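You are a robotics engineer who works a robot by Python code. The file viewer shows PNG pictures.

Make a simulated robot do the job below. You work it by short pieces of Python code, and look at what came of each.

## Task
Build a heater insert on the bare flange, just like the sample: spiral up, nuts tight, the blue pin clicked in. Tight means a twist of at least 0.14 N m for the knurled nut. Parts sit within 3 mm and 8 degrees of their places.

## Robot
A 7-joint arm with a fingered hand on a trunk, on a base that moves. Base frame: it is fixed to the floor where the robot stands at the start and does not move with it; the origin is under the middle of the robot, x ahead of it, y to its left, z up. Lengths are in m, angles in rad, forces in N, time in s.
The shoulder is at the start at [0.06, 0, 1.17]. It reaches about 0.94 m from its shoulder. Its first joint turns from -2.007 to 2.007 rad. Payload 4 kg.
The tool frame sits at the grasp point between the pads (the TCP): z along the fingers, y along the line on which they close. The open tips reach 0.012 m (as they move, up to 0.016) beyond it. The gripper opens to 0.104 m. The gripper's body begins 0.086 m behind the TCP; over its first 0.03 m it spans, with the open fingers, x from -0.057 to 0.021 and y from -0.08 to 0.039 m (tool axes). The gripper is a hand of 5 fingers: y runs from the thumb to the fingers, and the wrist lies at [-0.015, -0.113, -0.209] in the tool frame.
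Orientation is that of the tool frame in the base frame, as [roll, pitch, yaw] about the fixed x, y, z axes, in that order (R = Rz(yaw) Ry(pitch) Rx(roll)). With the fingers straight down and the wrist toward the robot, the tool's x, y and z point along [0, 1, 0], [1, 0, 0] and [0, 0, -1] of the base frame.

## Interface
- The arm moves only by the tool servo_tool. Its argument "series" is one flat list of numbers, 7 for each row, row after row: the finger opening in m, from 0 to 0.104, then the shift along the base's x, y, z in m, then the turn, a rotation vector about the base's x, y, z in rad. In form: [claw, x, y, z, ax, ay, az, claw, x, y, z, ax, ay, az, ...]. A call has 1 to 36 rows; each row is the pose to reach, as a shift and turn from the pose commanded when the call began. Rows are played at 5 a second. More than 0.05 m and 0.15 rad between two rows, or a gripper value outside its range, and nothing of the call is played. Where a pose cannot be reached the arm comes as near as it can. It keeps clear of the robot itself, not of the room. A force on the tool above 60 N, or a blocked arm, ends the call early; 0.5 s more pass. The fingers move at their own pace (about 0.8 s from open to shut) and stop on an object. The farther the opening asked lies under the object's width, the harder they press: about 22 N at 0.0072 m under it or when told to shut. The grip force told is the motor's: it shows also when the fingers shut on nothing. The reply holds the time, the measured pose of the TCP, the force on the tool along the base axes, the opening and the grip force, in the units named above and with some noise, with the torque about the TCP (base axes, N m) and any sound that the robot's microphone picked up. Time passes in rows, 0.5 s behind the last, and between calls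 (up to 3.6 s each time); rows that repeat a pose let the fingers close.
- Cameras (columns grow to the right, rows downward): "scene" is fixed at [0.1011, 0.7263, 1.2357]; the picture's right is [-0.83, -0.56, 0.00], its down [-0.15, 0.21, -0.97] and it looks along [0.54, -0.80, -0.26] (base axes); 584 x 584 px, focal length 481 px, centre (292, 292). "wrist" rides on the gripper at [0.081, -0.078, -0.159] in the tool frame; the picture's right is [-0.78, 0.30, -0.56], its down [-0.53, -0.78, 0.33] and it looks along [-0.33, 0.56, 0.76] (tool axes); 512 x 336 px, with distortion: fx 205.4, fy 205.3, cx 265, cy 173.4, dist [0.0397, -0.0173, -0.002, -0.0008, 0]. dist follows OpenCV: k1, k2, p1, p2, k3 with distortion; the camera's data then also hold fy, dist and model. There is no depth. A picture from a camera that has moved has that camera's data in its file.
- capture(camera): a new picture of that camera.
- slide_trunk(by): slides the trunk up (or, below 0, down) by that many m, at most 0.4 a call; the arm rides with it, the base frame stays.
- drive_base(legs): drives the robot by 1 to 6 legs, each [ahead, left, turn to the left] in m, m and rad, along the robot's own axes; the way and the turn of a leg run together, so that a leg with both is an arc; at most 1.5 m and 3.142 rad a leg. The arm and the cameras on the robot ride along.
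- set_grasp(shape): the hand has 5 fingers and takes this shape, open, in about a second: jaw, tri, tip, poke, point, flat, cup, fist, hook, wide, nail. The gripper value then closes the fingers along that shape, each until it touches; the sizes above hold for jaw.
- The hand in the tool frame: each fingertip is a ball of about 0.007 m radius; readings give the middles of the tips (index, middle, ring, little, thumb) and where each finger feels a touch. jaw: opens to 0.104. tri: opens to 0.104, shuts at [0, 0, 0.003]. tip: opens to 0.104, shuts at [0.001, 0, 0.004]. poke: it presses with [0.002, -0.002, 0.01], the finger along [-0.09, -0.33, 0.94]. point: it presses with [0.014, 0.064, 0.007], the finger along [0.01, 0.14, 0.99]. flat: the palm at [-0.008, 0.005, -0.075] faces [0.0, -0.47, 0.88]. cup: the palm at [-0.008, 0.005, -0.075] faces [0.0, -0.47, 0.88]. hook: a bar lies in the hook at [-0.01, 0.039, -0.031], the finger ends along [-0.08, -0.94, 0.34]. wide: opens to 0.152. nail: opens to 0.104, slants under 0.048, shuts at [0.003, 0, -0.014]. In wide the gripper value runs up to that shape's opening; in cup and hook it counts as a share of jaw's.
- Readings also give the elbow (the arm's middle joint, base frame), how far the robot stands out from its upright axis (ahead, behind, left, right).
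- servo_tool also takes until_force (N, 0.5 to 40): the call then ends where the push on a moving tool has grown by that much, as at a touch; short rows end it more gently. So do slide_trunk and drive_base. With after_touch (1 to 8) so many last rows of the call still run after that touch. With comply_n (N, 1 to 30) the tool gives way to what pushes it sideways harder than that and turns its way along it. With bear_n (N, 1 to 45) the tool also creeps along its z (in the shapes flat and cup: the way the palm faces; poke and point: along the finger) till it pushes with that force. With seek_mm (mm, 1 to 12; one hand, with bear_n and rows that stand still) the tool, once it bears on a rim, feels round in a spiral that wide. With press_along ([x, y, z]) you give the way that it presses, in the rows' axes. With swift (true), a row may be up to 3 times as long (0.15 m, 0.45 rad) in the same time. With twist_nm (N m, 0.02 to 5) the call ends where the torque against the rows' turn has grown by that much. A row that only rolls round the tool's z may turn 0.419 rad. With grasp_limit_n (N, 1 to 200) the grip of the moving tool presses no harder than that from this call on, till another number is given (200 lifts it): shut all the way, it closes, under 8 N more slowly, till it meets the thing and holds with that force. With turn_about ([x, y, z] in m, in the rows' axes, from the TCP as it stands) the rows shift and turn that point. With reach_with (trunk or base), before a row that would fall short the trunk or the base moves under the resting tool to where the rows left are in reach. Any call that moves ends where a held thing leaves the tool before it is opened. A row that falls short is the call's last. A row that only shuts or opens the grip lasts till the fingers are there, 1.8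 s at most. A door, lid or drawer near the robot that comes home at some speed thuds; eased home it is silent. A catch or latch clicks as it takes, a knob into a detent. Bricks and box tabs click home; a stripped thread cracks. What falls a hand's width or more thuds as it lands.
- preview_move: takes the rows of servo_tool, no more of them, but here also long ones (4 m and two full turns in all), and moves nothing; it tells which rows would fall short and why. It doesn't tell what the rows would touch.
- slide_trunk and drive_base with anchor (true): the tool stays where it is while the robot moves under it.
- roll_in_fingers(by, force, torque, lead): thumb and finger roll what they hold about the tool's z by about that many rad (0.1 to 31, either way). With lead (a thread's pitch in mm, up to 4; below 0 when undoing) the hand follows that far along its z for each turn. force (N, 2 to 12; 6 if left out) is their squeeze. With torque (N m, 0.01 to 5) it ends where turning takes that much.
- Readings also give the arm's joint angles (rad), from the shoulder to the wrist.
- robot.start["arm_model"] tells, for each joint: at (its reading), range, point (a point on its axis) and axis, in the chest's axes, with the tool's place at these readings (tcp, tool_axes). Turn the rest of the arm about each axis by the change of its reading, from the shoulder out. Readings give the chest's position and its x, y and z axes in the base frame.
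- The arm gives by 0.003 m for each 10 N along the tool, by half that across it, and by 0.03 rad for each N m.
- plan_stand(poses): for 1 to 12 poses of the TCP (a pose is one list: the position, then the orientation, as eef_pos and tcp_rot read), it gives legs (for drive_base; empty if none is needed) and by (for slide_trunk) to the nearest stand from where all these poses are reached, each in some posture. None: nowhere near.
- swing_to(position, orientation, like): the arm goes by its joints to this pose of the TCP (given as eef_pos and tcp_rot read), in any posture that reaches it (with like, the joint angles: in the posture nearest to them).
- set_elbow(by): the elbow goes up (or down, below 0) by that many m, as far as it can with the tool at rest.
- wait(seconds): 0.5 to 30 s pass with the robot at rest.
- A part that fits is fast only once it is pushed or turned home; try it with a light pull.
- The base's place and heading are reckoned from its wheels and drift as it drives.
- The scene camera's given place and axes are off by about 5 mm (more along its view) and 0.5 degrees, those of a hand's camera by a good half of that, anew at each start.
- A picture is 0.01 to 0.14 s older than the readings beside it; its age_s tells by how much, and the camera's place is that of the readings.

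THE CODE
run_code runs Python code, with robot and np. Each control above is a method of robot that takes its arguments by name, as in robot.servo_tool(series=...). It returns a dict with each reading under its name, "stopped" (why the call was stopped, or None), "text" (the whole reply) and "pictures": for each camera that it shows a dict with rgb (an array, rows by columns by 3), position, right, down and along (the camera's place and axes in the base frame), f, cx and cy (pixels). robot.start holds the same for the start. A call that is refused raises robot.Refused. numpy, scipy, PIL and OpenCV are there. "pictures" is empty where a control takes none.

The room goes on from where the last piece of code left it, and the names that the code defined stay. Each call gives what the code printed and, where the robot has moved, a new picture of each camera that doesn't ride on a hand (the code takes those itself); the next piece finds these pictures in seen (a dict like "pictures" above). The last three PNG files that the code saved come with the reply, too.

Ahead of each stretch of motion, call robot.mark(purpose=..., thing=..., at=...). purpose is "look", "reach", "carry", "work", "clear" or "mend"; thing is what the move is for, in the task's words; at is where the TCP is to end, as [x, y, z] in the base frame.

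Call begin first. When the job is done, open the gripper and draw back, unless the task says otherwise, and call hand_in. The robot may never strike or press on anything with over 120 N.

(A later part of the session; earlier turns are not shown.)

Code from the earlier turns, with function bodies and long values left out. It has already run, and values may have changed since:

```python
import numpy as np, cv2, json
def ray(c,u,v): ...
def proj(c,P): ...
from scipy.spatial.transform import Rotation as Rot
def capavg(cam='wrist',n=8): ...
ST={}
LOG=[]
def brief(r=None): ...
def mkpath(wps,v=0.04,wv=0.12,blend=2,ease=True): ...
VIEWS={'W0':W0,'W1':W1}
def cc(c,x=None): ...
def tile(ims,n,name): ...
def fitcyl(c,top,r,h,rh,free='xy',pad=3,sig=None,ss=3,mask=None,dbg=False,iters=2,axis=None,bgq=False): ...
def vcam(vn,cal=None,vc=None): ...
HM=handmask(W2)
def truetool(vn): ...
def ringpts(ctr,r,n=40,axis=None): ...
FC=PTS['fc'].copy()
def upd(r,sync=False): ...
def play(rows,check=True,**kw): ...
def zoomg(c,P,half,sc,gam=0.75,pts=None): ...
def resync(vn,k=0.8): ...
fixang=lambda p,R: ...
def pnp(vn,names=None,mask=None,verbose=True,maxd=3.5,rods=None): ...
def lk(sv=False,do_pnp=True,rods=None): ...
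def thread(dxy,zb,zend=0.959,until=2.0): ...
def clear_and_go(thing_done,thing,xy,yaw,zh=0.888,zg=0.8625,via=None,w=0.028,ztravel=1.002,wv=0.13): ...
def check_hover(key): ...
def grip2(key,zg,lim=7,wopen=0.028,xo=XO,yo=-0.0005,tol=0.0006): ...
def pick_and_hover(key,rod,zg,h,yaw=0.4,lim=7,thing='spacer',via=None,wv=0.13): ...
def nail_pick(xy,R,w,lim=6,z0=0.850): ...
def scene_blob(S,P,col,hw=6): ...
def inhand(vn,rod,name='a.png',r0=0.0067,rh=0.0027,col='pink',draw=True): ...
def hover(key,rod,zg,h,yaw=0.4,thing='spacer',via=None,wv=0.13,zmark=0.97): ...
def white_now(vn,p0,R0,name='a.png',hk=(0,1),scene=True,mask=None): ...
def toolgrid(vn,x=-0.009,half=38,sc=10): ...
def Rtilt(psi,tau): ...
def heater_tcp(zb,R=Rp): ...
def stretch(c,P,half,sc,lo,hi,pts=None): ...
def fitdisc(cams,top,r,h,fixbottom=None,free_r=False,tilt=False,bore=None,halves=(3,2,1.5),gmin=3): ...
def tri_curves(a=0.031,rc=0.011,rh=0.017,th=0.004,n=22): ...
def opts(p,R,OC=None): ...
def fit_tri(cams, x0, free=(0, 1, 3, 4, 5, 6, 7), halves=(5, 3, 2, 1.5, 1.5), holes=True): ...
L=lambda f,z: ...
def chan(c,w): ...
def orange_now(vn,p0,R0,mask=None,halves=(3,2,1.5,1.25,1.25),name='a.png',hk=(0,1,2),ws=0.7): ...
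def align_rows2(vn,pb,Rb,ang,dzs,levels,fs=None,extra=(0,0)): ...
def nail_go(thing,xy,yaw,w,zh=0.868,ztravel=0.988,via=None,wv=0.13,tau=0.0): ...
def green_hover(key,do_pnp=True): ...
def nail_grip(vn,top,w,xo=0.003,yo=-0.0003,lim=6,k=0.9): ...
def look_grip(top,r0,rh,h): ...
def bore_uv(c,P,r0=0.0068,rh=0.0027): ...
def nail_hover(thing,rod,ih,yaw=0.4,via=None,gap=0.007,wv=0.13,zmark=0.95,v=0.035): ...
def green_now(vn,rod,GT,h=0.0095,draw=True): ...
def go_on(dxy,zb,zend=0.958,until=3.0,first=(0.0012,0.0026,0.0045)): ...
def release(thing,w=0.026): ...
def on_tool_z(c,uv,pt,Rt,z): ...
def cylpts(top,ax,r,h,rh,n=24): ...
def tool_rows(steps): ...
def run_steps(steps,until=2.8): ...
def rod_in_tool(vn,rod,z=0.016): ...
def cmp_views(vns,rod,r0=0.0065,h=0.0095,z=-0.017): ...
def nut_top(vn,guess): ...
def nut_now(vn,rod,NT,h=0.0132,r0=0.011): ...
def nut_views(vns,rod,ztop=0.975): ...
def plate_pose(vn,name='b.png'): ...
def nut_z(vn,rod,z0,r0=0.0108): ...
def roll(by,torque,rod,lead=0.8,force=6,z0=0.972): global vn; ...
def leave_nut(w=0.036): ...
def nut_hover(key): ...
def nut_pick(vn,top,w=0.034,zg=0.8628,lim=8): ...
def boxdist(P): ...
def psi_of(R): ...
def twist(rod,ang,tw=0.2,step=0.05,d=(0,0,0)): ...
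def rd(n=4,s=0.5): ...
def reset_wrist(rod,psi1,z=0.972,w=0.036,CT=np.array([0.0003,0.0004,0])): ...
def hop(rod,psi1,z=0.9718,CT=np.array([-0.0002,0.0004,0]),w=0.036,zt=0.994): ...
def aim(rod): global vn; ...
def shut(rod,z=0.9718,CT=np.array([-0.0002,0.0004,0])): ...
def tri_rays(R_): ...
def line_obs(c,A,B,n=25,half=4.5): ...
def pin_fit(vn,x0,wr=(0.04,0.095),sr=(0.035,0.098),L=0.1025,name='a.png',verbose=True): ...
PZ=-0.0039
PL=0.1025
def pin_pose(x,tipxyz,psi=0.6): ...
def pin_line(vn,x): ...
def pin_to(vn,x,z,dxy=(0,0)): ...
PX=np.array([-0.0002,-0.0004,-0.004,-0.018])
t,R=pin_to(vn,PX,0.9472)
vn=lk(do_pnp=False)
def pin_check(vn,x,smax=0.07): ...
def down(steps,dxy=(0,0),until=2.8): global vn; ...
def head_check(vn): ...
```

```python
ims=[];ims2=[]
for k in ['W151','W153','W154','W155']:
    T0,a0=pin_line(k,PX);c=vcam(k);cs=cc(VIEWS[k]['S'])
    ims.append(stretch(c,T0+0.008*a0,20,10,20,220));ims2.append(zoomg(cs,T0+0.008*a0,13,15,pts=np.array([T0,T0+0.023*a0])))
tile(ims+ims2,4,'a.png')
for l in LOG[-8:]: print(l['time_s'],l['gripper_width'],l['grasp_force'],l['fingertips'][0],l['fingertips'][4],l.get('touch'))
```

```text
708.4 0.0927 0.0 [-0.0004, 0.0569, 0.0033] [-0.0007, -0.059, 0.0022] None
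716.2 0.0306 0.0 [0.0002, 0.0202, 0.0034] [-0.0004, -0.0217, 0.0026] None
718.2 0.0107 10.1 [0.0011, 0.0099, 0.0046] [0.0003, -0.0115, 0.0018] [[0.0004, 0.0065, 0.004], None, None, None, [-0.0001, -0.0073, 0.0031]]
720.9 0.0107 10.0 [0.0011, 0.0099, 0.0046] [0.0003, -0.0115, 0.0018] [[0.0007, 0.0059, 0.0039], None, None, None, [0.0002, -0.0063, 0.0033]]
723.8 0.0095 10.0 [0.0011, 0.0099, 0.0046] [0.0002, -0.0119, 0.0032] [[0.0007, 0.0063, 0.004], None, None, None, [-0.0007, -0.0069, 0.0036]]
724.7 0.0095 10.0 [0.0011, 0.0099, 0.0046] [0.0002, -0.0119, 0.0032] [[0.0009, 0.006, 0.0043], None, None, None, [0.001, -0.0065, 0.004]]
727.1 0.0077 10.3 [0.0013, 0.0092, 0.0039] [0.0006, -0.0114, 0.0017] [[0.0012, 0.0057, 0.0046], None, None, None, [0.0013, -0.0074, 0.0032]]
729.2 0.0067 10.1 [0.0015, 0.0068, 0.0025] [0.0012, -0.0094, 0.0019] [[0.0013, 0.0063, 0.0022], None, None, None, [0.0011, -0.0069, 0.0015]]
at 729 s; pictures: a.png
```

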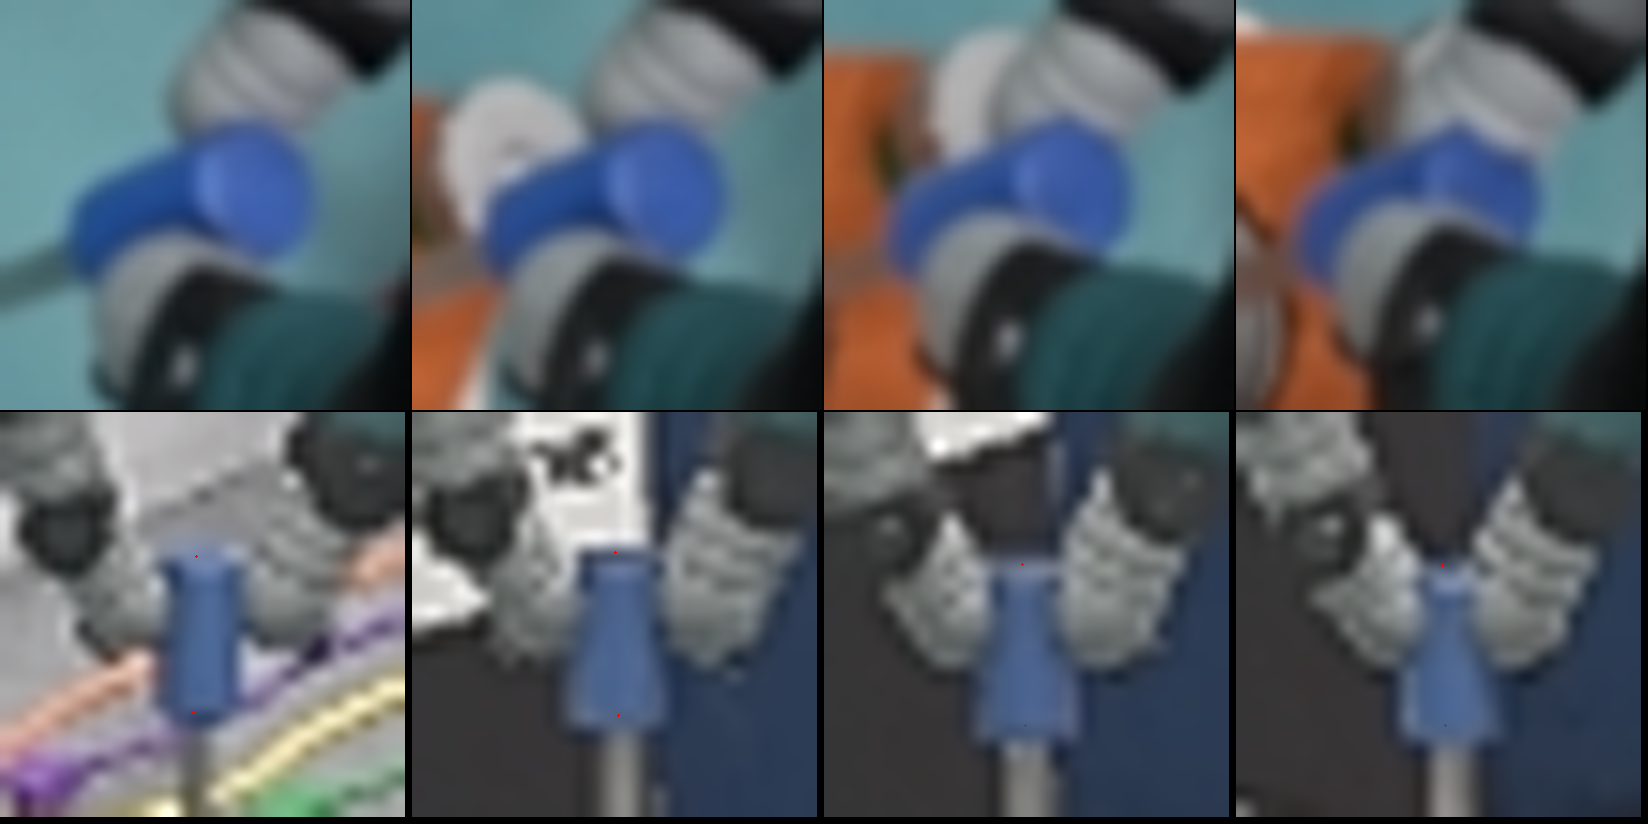

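```python
r=down([2,5,8.5,11,13,15,18,22,27,31],dxy=(-0.0003,-0.0002),until=3.0);print(r.get('touch'))
def head_check(vn):
    T0,a0=pin_line(vn,PX);c=vcam(vn);cs=cc(VIEWS[vn]['S']);print('head',T0.round(4),'to axis',((FC[:2]-T0[:2])*1e3).round(2),'tip z %.4f'%(T0[2]-PL))
    pts=np.vstack([cylpts(T0,-a0,0.006,0.023,0.0001),ringpts(np.r_[FC[:2],0.944],0.003,12)])
    tile([stretch(c,T0+0.015*a0,36,11,20,220,pts=pts),zoomg(cs,np.r_[FC[:2],0.945],36,11,pts=pts[::2])],2,'a.png')
head_check(vn)
```

```text
t 730.3 p [0.7075, -0.0539, 1.0109] yaw 0.595 z [ 0.0143  0.0121 -0.9998] F [-0.2, -0.2, -1.5] T [0.01, -0.02, -0.01] w 0.0066 g 9.5 stop stopped in row 3: the force on the tool changed by as much as was asked; the commanded pose now lies on the row's line, as far along as the tool got ['touch: [[0.0007, 0.0055, 0.0035], -, -, -, [0.0007, -0.0067, 0.0024]]', "joints allow a turn about the tool's z of: [4.014, -2.793]", "stopped in row 3: the force on the tool changed by as much as was asked; the commanded pose now lies on the row's line, as far along as the tool got"]
   read-cmd [0. 0. 0.] q [-0.082, 0.627, -0.508, 1.766, 1.307, 0.813, -1.841] chest z 1.1666
STOPPED after 1.3 mm
W156 n 8 med 0.08 bad [] rods [] true [ 0.7076 -0.0533  1.0113] -read [0.1 0.6 0.4] -cmd [0.6 1.  1.2] [11.3 -3.  -6.2]
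[[0.0015, 0.0057, 0.003], [-0.0082, -0.002, -0.0593], [-0.0247, -0.0042, -0.0669], [-0.0371, -0.0051, -0.071], [0.0012, -0.0094, 0.0019]]
[[0.0007, 0.0055, 0.0035], None, None, None, [0.0007, -0.0067, 0.0024]]
head [ 0.7073 -0.0537  1.0152] to axis [-0.17 -0.6 ] tip z 0.9127
at 730 s; pictures: scene, a.png
```

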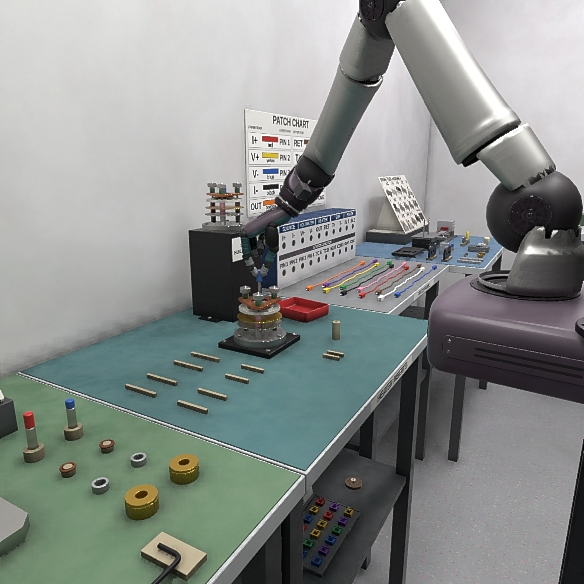

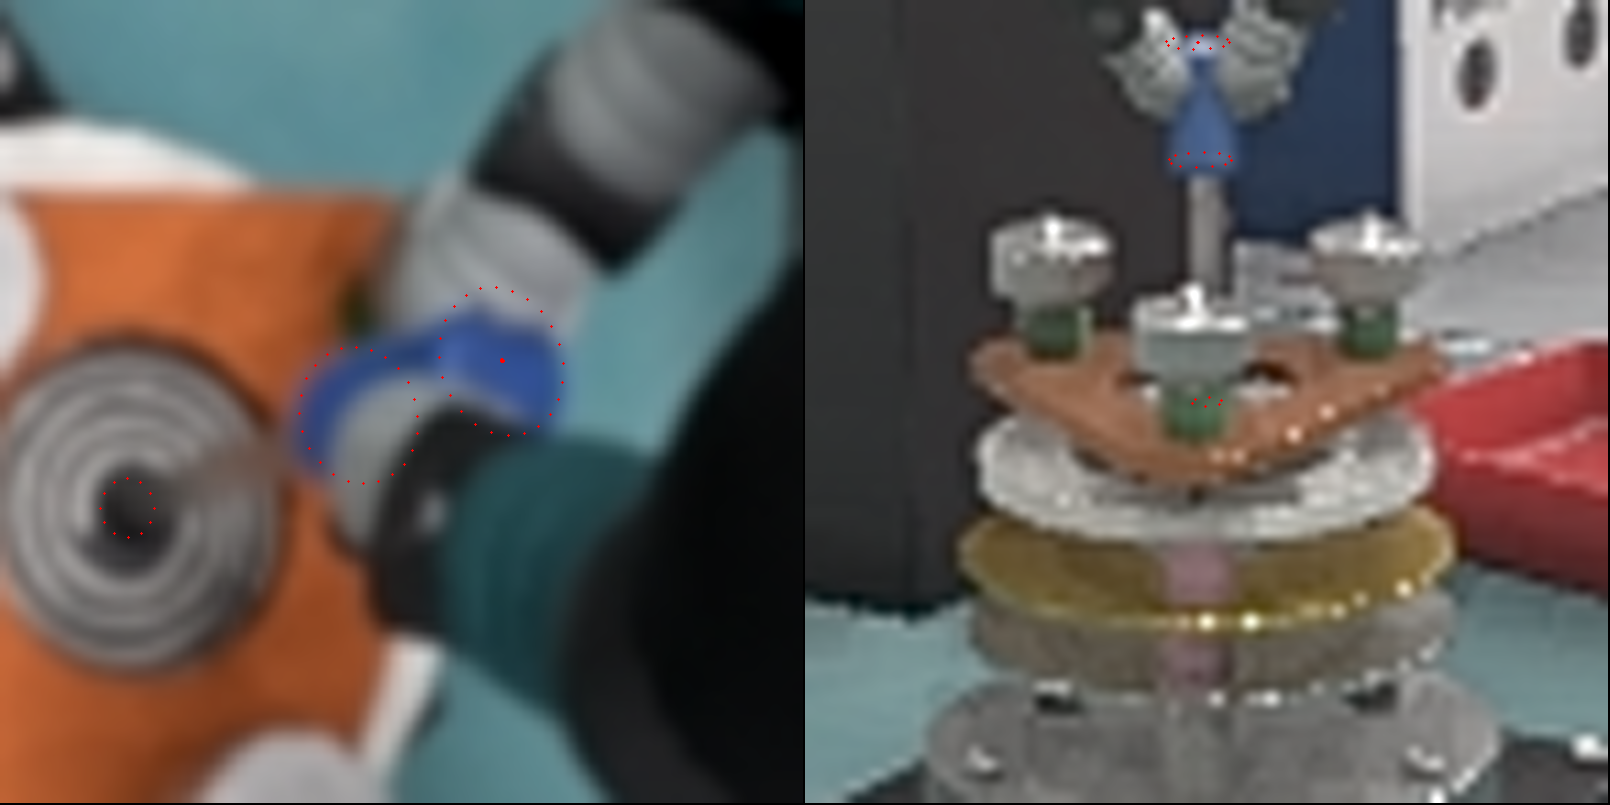

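```python
r=down([2,5,8,10,12,14,17,21,26,30],dxy=(-0.0002,-0.0005),until=6.0);print(r.get('touch'));head_check(vn)
```

```text
t 732.2 p [0.707, -0.0547, 1.0028] yaw 0.594 z [ 0.0157  0.0118 -0.9998] F [-0.3, 0.7, 1.4] T [0.01, 0.02, -0.01] w 0.0051 g 9.5 stop stopped in row 7: the force on the tool changed by as much as was asked; the commanded pose now lies on the row's line, as far along as the tool got ['touch: [[0.0024, 0.005, 0.0029], -, -, -, [0.0004, -0.0079, 0.0019]]', "joints allow a turn about the tool's z of: [0.873, -2.793]", "stopped in row 7: the force on the tool changed by as much as was asked; the commanded pose now lies on the row's line, as far along as the tool got"]
   read-cmd [0. 0. 0.] q [-0.07, 0.644, -0.492, 1.77, 1.326, 0.805, -1.868] chest z 1.1666
STOPPED after 8.1 mm
W157 n 8 med 0.06 bad [] rods [] true [ 0.7073 -0.0539  1.0026] -read [ 0.3  0.8 -0.2] -cmd [0.5 0.9 0.6] [11.4 -3.7 -6.2]
[[0.0017, 0.0055, 0.0029], [-0.008, -0.0026, -0.0579], [-0.0247, -0.0042, -0.0669], [-0.037, -0.0062, -0.0712], [0.0, -0.009, 0.0018]]
[[0.0024, 0.005, 0.0029], None, None, None, [0.0004, -0.0079, 0.0019]]
head [ 0.707  -0.0543  1.0065] to axis [ 0.13 -0.04] tip z 0.9040
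at 732 s; pictures: scene, a.png
```

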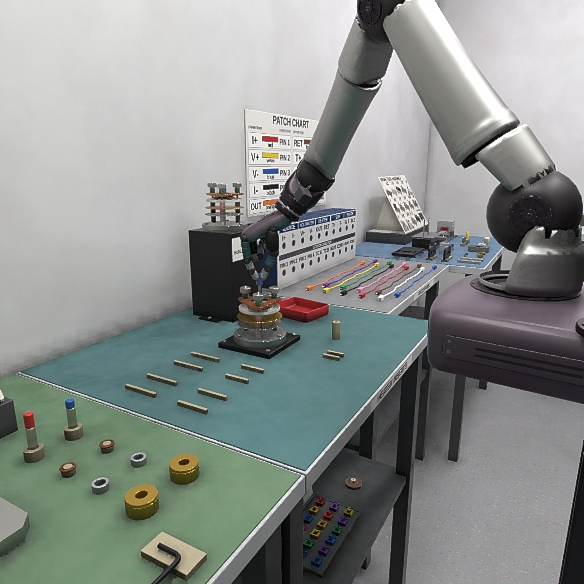

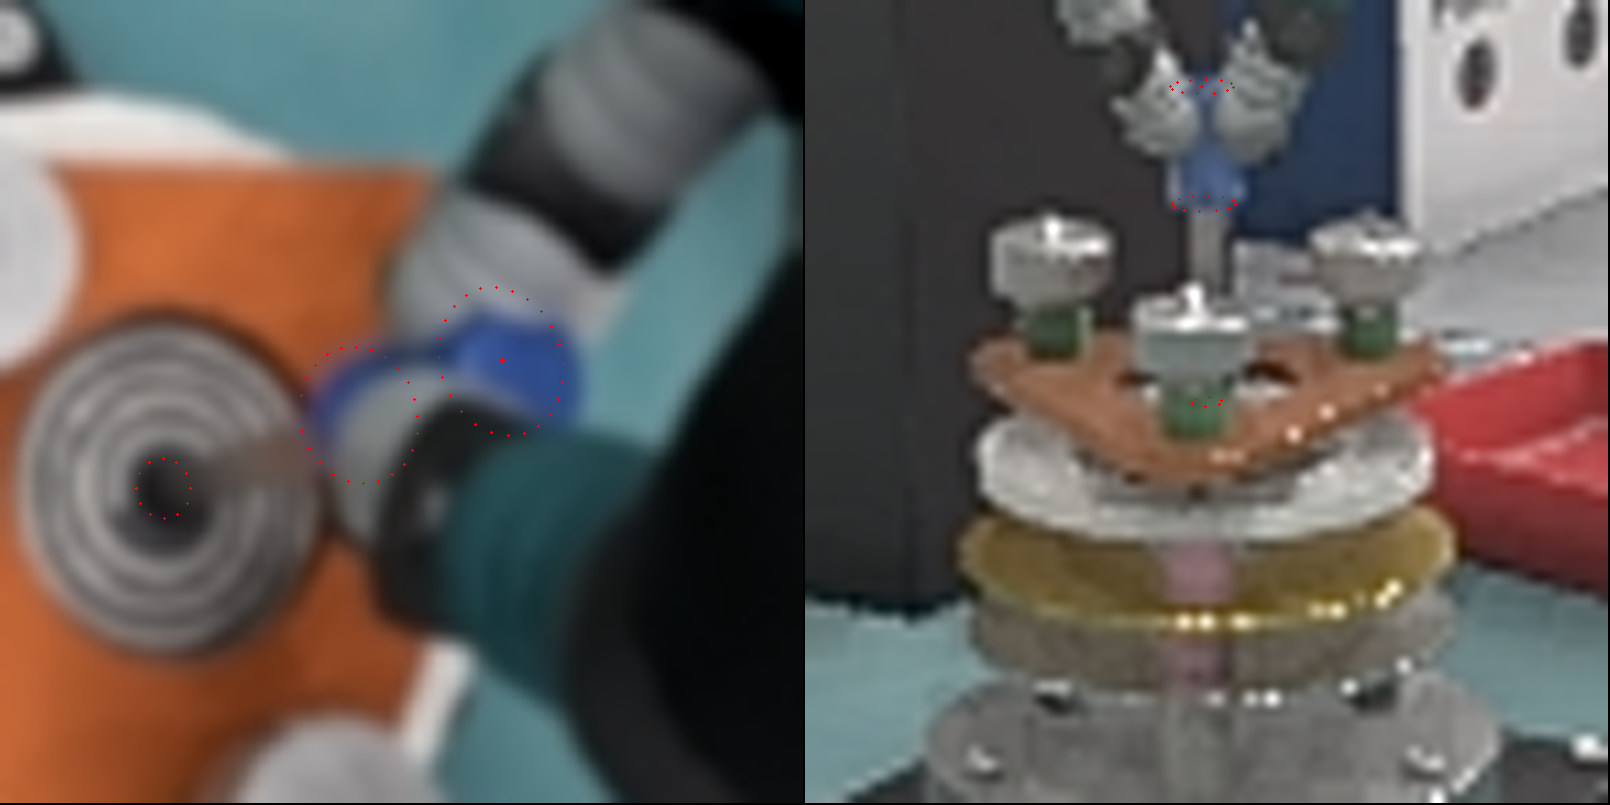

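```python
r=down([2,4,6,8,10,12,15,18,21,24],dxy=(0.0,0.0),until=9.0);print(r.get('touch'));head_check(vn)
```

```text
t 734.7 p [0.7065, -0.0535, 0.9808] yaw 0.595 z [ 0.0162  0.0146 -0.9998] F [-1.6, 2.6, 7.2] T [0.01, -0.02, -0.02] w 0.0059 g 9.8 stop None ['touch: [[0.0, 0.0052, 0.005], -, -, -, [0.0004, -0.0063, 0.0018]]', "joints allow a turn about the tool's z of: [0.873, -2.793]"]
   read-cmd [-0.3  1.3  2.7] q [-0.045, 0.684, -0.459, 1.777, 1.382, 0.782, -1.936] chest z 1.1664
W158 n 8 med 0.05 bad [] rods [] true [ 0.7068 -0.0532  0.9814] -read [0.3 0.3 0.6] -cmd [-0.   1.6  3.3] [13.1 -4.  -5.8]
[[0.0017, 0.0055, 0.0029], [-0.008, -0.0026, -0.0579], [-0.0247, -0.0042, -0.0669], [-0.037, -0.0062, -0.0712], [0.0017, -0.0081, 0.0016]]
[[0.0, 0.0052, 0.005], None, None, None, [0.0004, -0.0063, 0.0018]]
head [ 0.7065 -0.0536  0.9853] to axis [ 0.67 -0.75] tip z 0.8828
at 735 s; pictures: scene, a.png
```

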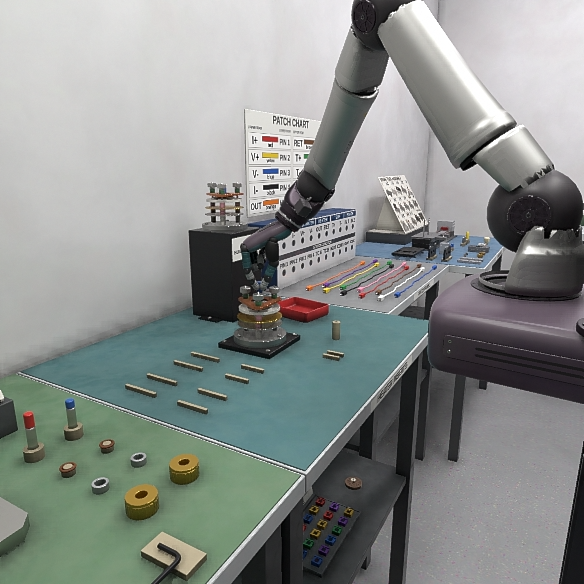

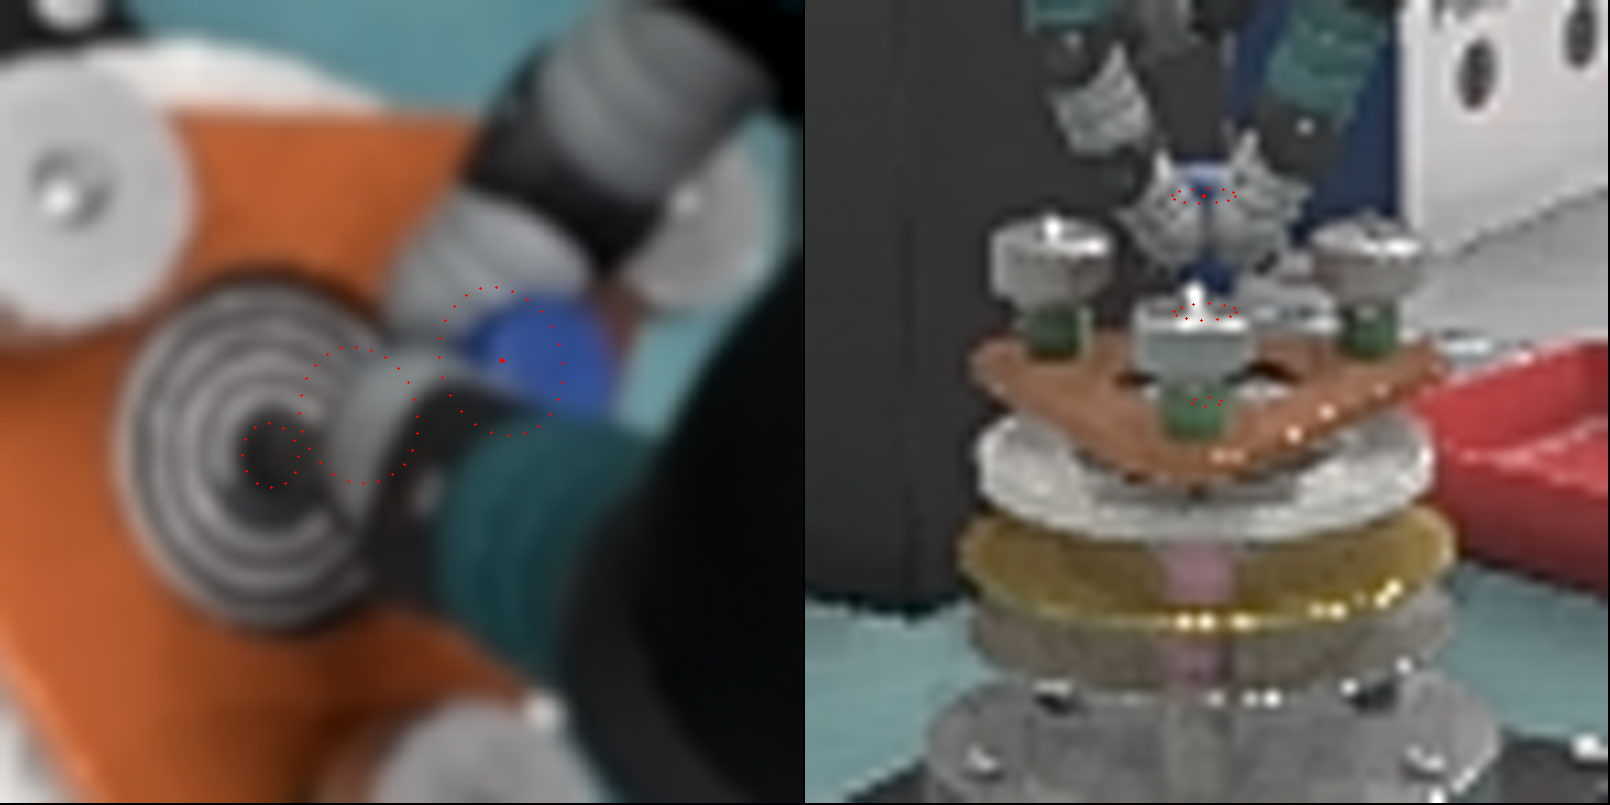

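```python
p=ST['p']+[0,0,0.0025];R=ST['R']
robot.mark(purpose='work',thing='blue pin',at=[float(FC[0]),float(FC[1]),0.966])
r=play([(p,R,0.024)],grasp_limit_n=10)
vn=lk(do_pnp=False);pnp(vn,mask=HM);VIEWS[vn]['S']=capavg('scene',24)
def pin_head(vn,z0):
    c=vcam(vn);cs=cc(VIEWS[vn]['S']);pt,Rt=truetool(vn)
    co=dict(c);co.pop('spl',None);I=c['f32'];b=np.clip((I[...,2]-I[...,0]-25)/40,0,1)*np.clip((I[...,2]-I[...,1]-15)/25,0,1)
    Is=cs['f32'];u,v=proj(cs,np.r_[FC[:2],z0])[0];u=int(round(u));v=int(round(v));print('scene rows',v-6,'..');print((Is[v-6:v+8,u-4:u+5,2]-Is[v-6:v+8,u-4:u+5,0]).round(0).astype(int))
    f=fitcyl(c,np.r_[FC[:2],z0],0.006,0,0,pad=1,iters=3);o,d=ray(c,*f['uv']);s=(FC[:2]-o[:2])@d[:2]/(d[:2]@d[:2]);T0=o+s*d
    print('head top',T0.round(4),'off axis',((T0[:2]-FC[:2])*1e3).round(2),'in tool',(Rt.T@(T0-pt)*1e3).round(1),'tip z %.4f'%(T0[2]-PL))
    pts=np.vstack([cylpts(T0,np.array([0,0,1.]),0.006,0.023,0.0001),ringpts(np.r_[FC[:2],0.944],0.003,12)])
    tile([stretch(c,T0-[0,0,0.012],30,13,20,220,pts=pts),zoomg(cs,np.r_[FC[:2],0.965],22,17,pts=pts[::2])],2,'a.png');return T0
T0=pin_head(vn,0.98)
```

```text
t 735.4 p [0.7079, -0.0536, 0.9796] yaw 0.593 z [ 0.0151  0.0126 -0.9998] F [-1.1, 1.4, -0.4] T [0.03, -0.02, -0.01] w 0.0123 g 0.1 stop None ["joints allow a turn about the tool's z of: [0.873, -2.793]"]
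   read-cmd [ 1.1  1.2 -1. ] q [-0.045, 0.684, -0.459, 1.778, 1.381, 0.778, -1.934] chest z 1.1667
W159 n 8 med 0.07 bad [] rods [] true [ 0.7066 -0.0537  0.9804] -read [-1.3 -0.1  0.8] -cmd [-0.2  1.1 -0.1] [10.3 -2.3 -6.9]
scene rows 280 ..
[[ 1  6 14 20 24 25 25 23 17]
 [ 4 15 31 43 48 47 41 29 16]
 [ 6 21 40 55 61 59 49 31 14]
 [ 6 19 37 52 58 55 44 26 10]
 [ 3 14 30 45 51 48 36 19  6]
 [ 2  9 25 40 48 44 30 14  4]
 [ 0  6 21 37 45 41 27 12  3]
 [ 0  5 19 36 44 40 26 11  3]
 [ 0  6 20 36 44 41 28 13  4]
 [ 0  8 22 36 45 43 32 16  5]
 [ 1  9 22 34 42 44 35 19  6]
 [ 1  8 16 25 34 39 32 18  7]
 [ 0  4  7  0 21 27 24 13  5]
 [-1  0  1  0  8 12 11  7  4]]
head top [ 0.7075 -0.0525  0.9753] off axis [0.34 1.89] in tool [0.5 1.4 5.1] tip z 0.8728
at 735 s; pictures: scene, a.png
```

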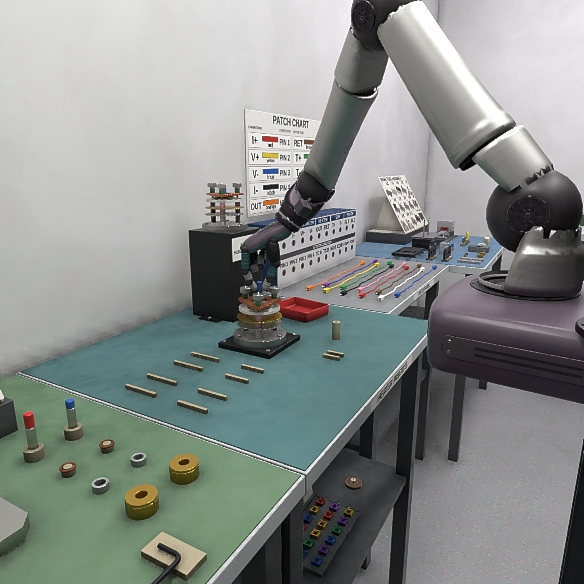

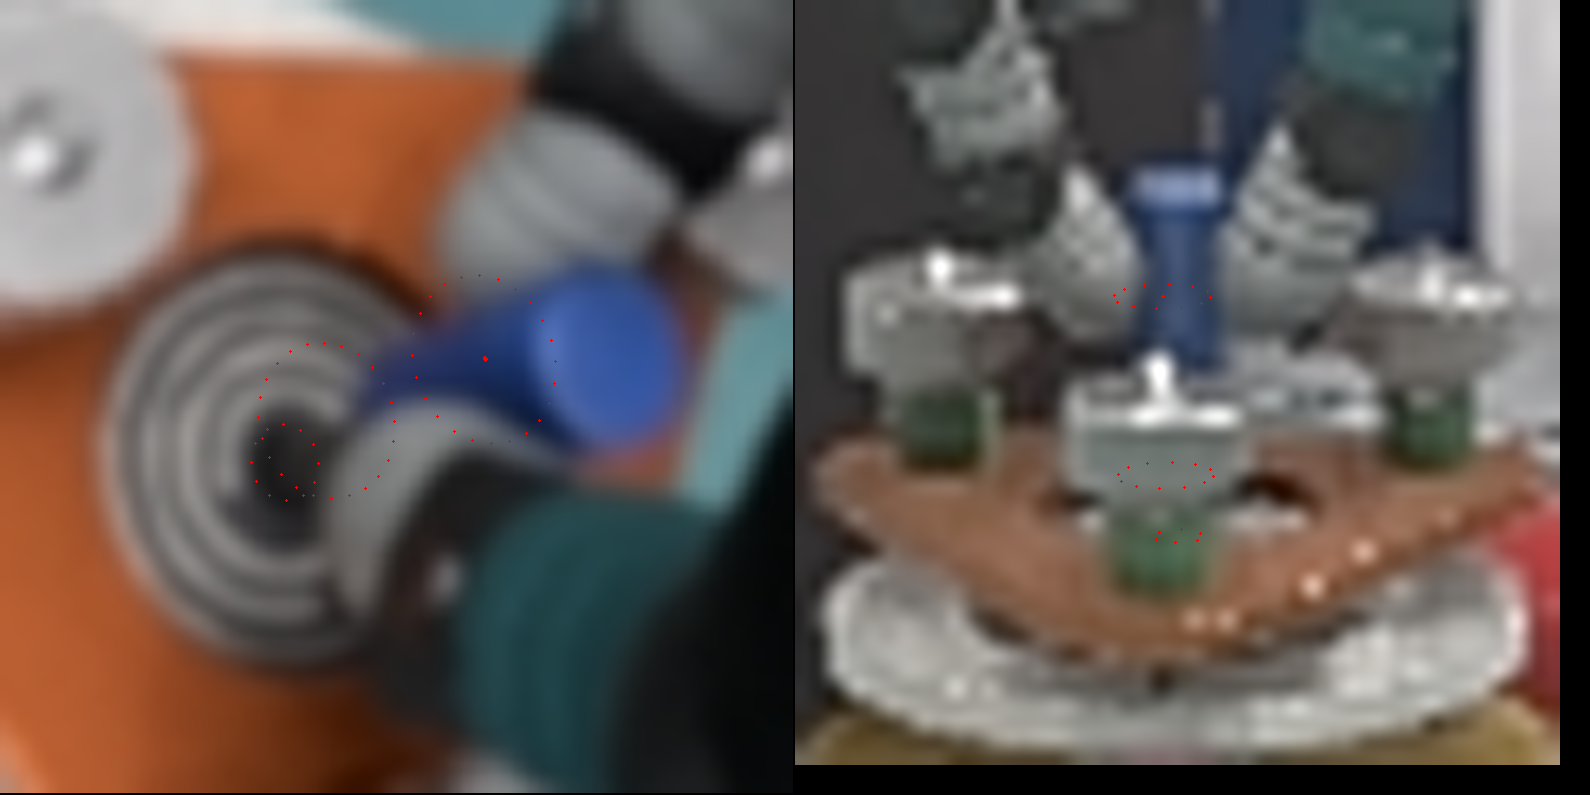

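```python
r=robot.wait(seconds=0.5);upd(r);brief(r);print(r['fingertips'])
vn=lk(do_pnp=False);pnp(vn,mask=HM);VIEWS[vn]['S']=capavg('scene',24);T0=pin_head(vn,0.989)
```

```text
t 736.0 p [0.7079, -0.054, 0.9801] yaw 0.593 z [ 0.0151  0.0126 -0.9998] F [0.3, -0.1, 0.2] T [0.04, -0.01, -0.01] w 0.0233 g 0.0 stop None ['mean force: [-0.07, 0.27, 0.1]']
[[0.0002, 0.0198, 0.0039], [-0.0097, -0.0042, -0.0509], [-0.0247, -0.0074, -0.0561], [-0.036, -0.0076, -0.063], [0.0001, -0.0197, 0.003]]
W160 n 8 med 0.10 bad [] rods [] true [ 0.7066 -0.0539  0.9808] -read [-1.3  0.1  0.7] -cmd [-0.3  0.8  0.2] [11.1 -3.1 -7.2]
scene rows 275 ..
[[-1 -1 -2 -2 -1  5 15 25 30]
 [-1 -1 -2 -2 -1  3 13 23 29]
 [-1 -1 -2 -2 -2  1 10 21 28]
 [-1 -1 -1 -1 -1  1  8 20 27]
 [ 0  1  3  5  5  6 11 20 26]
 [ 3  9 18 23 24 23 23 25 26]
 [ 9 24 40 49 50 47 40 33 28]
 [15 35 54 63 64 61 52 40 30]
 [15 36 54 61 63 61 55 42 30]
 [14 34 50 57 59 59 53 40 29]
 [13 32 48 55 57 57 52 39 27]
 [13 31 47 54 56 56 50 37 25]
 [12 30 46 53 55 54 47 33 20]
 [12 29 44 51 54 53 44 28 14]]
head top [ 0.7071 -0.0545  0.9874] off axis [-0.03 -0.16] in tool [-0.8  0.3 -6.7] tip z 0.8849
at 736 s; pictures: scene, a.png
```

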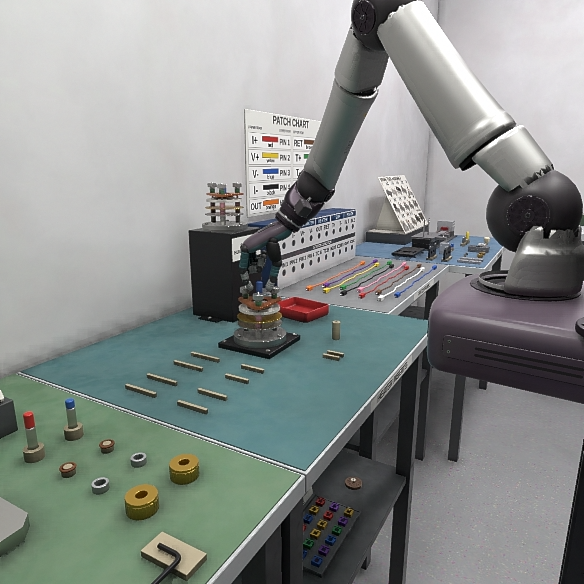

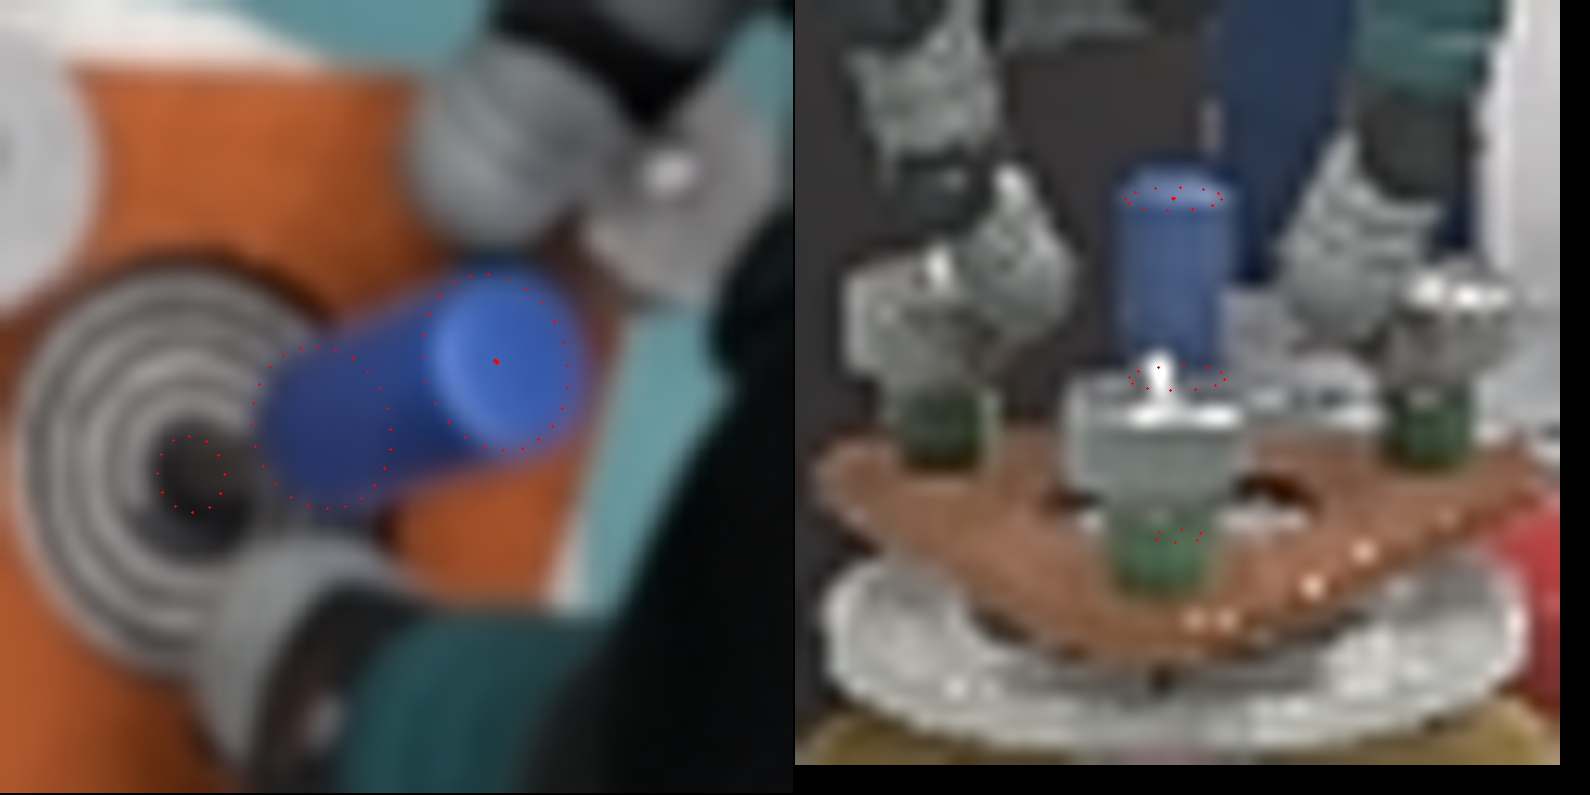

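```python
SP=np.array([0.918,-0.187,1.14]);S=VIEWS[vn]['S'];cs=cc(S)
L_=[]
for k in VIEWS:
    try:
        c=vcam(k);d=SP+[0,0,0.03]-c['position'];uv=proj(c,SP+[0,0,0.03])[0]
        if c.get('dist') is not None and d@c['along']>0.5*np.linalg.norm(d) and 15<uv[0]<497 and 15<uv[1]<321 and HM[int(uv[1]),int(uv[0])]: L_.append((round(float(np.linalg.norm(d)),3),k,uv.round(0)))
    except Exception as e: pass
L_.sort(key=lambda x:x[0]);print(L_[:12])
pts=np.c_[np.tile(SP[:2],(13,1)),np.linspace(1.07,1.19,13)]
tile([zoomg(cs,SP,26,14,pts=pts)]+[zoomg(vcam(x[1]),SP,60,6,pts=pts) for x in L_[:3]],2,'a.png')
```

```text
[]
at 736 s; pictures: a.png
```

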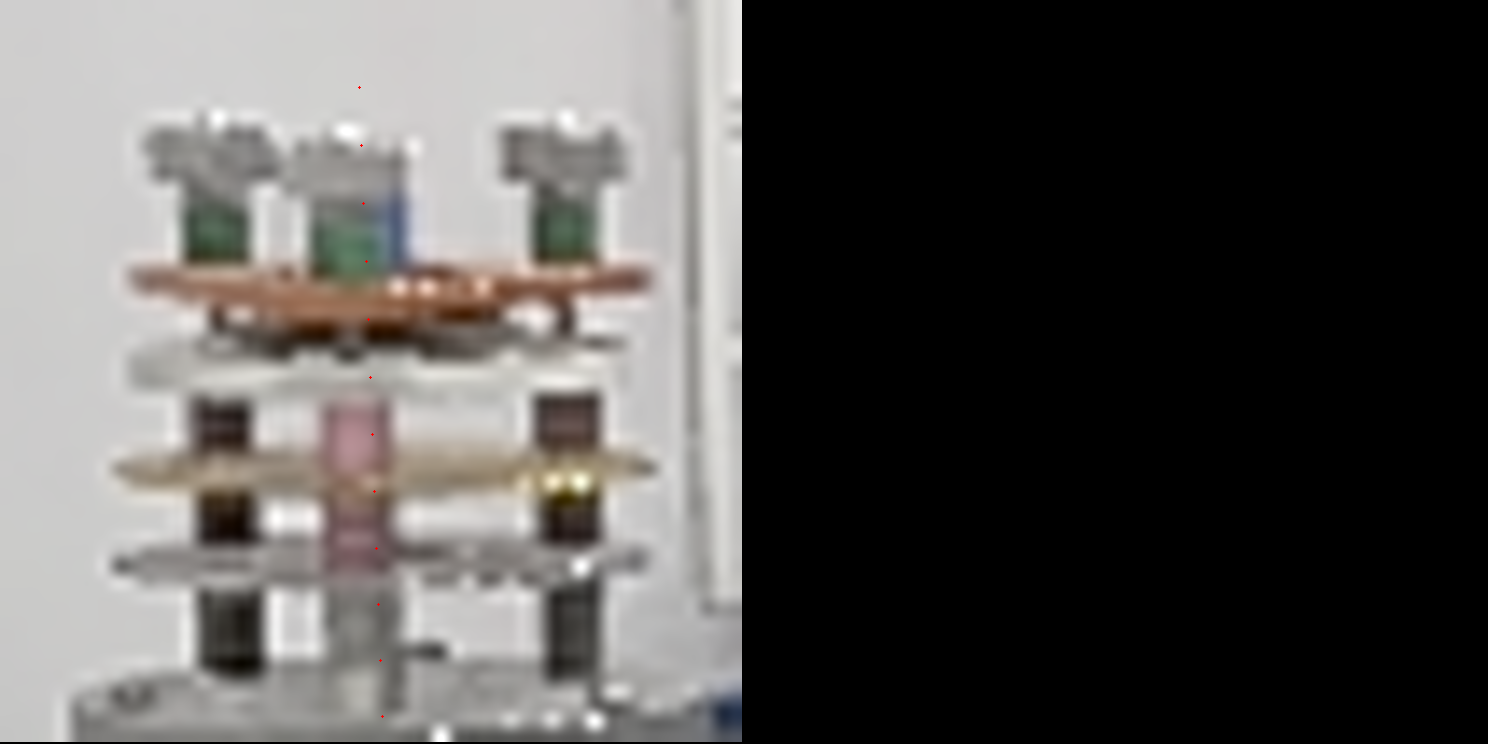

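```python
resync(vn,1.0);R=ST['R'];pt,Rt=truetool(vn);t=np.r_[0.7072,-0.0545,0.9885]-Rt@np.array([0.0009,-0.0005,-0.0035]);print((t-ST['p'])*1e3)
r=play([(t,R,0.022),(t,R,0.0)],grasp_limit_n=14);print(r['fingertips']);assert r.get('touch') and np.linalg.norm(r['wrist_force'])<3.5
r=down([2,4.5,7,9,11,13,15,17,19,21,23,25,27],until=15.0);print(r['text']);head_check(vn)
```

```text
[ 1.613  -1.0032  4.2579]
t 737.6 p [0.7089, -0.0563, 0.9836] yaw 0.593 z [ 0.0151  0.0126 -0.9998] F [0.0, -0.1, -0.8] T [-0.01, -0.01, 0.0] w 0.0075 g 13.9 stop None ['touch: [[0.0001, 0.0058, 0.0028], -, -, -, [0.0, -0.0069, 0.0023]]', "joints allow a turn about the tool's z of: [0.873, -2.793]"]
   read-cmd [ 0.7 -1.4 -1.4] q [-0.045, 0.679, -0.463, 1.77, 1.368, 0.785, -1.92] chest z 1.1668
[[0.0012, 0.0084, 0.0032], [-0.0092, -0.0023, -0.0527], [-0.0244, -0.0066, -0.0598], [-0.0359, -0.0072, -0.0651], [-0.0001, -0.0092, 0.0027]]
t 740.7 p [0.7094, -0.0554, 0.962] yaw 0.594 z [ 0.0176  0.0143 -0.9997] F [-1.0, -0.9, 7.9] T [-0.01, -0.01, -0.01] w 0.0079 g 14.3 stop None ['touch: [[0.0013, 0.0061, 0.0035], -, -, -, [0.0, -0.0068, 0.0019]]', "joints allow a turn about the tool's z of: [6.283, -2.793]", 'heard: snap']
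   read-cmd [ 1.2 -0.5  4. ] q [-0.019, 0.728, -0.428, 1.77, 1.429, 0.763, -1.99] chest z 1.1673
W161 n 8 med 0.06 bad ['scr3'] rods [] true [ 0.7089 -0.0549  0.9622] -read [-0.5  0.5  0.2] -cmd [0.7 0.  4.2] [11.5 -5.3 -6.6]
[[0.0002, 0.0078, 0.0034], [-0.0093, -0.0023, -0.0582], [-0.0251, -0.005, -0.065], [-0.0366, -0.0053, -0.07], [-0.0001, -0.0092, 0.0027]]
time_s: 740.7
eef_pos: [0.7094, -0.0554, 0.962]
tcp_rot: [3.119, -0.002, 2.165]
wrist_force: [-1.0, -0.9, 7.9]
wrist_torque: [-0.01, -0.01, -0.01]
gripper_width: 0.0079
grasp_force: 14.3
shape: tip
fingertips: [[0.0002, 0.0078, 0.0034], [-0.0093, -0.0023, -0.0582], [-0.0251, -0.005, -0.065], [-0.0366, -0.0053, -0.07], [-0.0001, -0.0092, 0.0027]]
touch: [[0.0013, 0.0061, 0.0035], -, -, -, [0.0, -0.0068, 0.0019]]
joint angles: [-0.019, 0.728, -0.428, 1.77, 1.429, 0.763, -1.99]
elbow: [0.4289, 0.0033, 1.4277]
joints allow a turn about the tool's z of: [6.283, -2.793]
trunk travel left (down, up): [-0.747, 0.243]
robot x, y, heading: [0.1359, -0.0012, 0.004]
stands out: [0.625, 0.276, 0.276, 0.276]
chest position: [0.1366, -0.0005, 1.1673]
chest axes: [[1.0, 0.0003, -0.0009], [-0.0003, 1.0, -0.0003], [0.0009, 0.0003, 1.0]]
heard: snap
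head [ 0.7086 -0.0553  0.9661] to axis [-1.47  0.98] tip z 0.8636
at 741 s; pictures: scene, a.png
```

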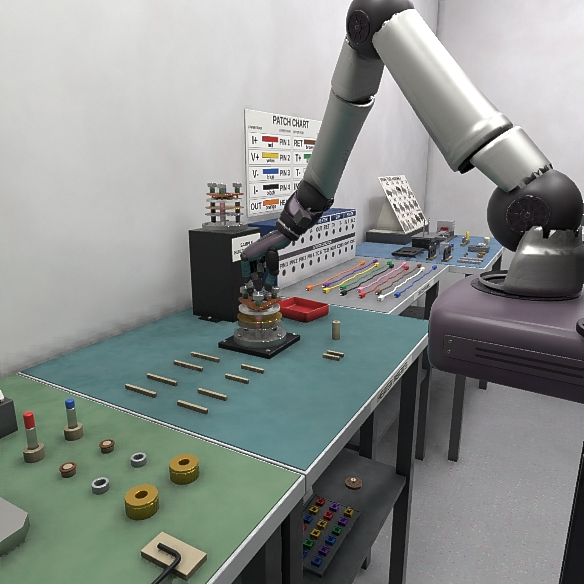

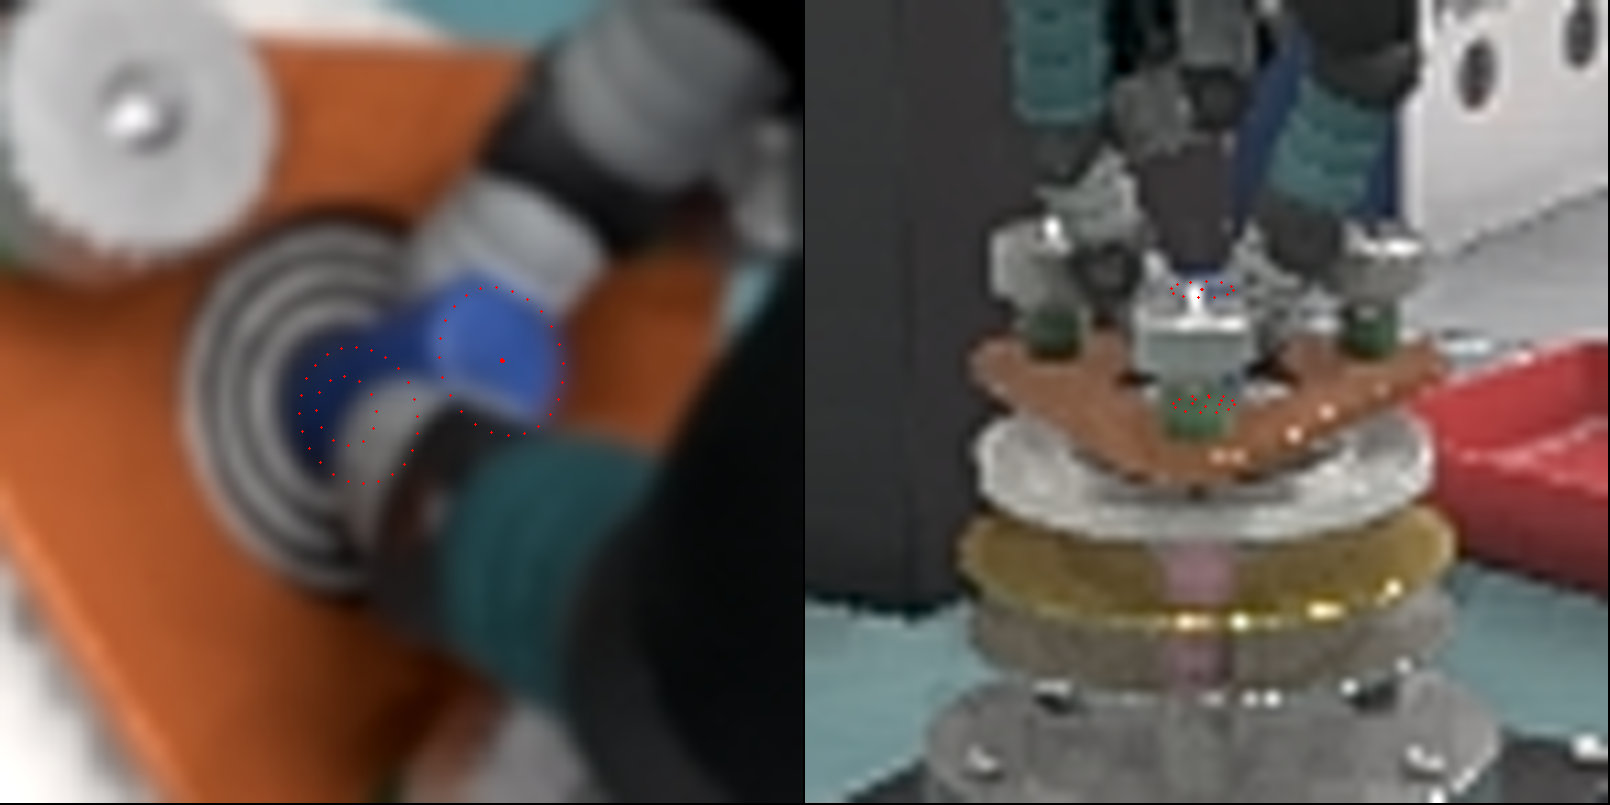

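```python
p=ST['p'].copy();R=ST['R'];d=np.array([-0.0005,0.0003,0])
r=play([(p+d+[0,0,z],R,0.0) for z in (0.002,0.004,0.0052,0.006,0.006,0.006)]);print(r['text'].split('\n')[-1])
vn=lk(do_pnp=False);pnp(vn,mask=HM);VIEWS[vn]['S']=capavg('scene',24);head_check(vn)
```

```text
t 741.9 p [0.7082, -0.0561, 0.963] yaw 0.594 z [ 0.0159  0.0132 -0.9998] F [1.0, -2.4, 0.9] T [0.0, -0.04, -0.04] w 0.0069 g 13.6 stop None ['mean force: [0.61, -1.69, -0.16]', 'touch: [[0.0029, 0.006, 0.0023], -, -, -, [0.0006, -0.006, 0.0021]]', "joints allow a turn about the tool's z of: [6.283, -2.793]"]
   read-cmd [ 0.5 -1.5 -1. ] q [-0.021, 0.721, -0.429, 1.775, 1.421, 0.763, -1.984] chest z 1.1664
chest axes: [[1.0, 0.0002, -0.002], [-0.0002, 1.0, -0.0001], [0.002, 0.0001, 1.0]]
W162 n 8 med 0.10 bad ['scr3'] rods [] true [ 0.7081 -0.0557  0.9633] -read [-0.1  0.4  0.3] -cmd [ 0.5 -1.  -0.7] [10.1 -4.  -7.8]
head [ 0.7079 -0.0561  0.9672] to axis [-0.69  1.75] tip z 0.8647
at 742 s; pictures: scene, a.png
```

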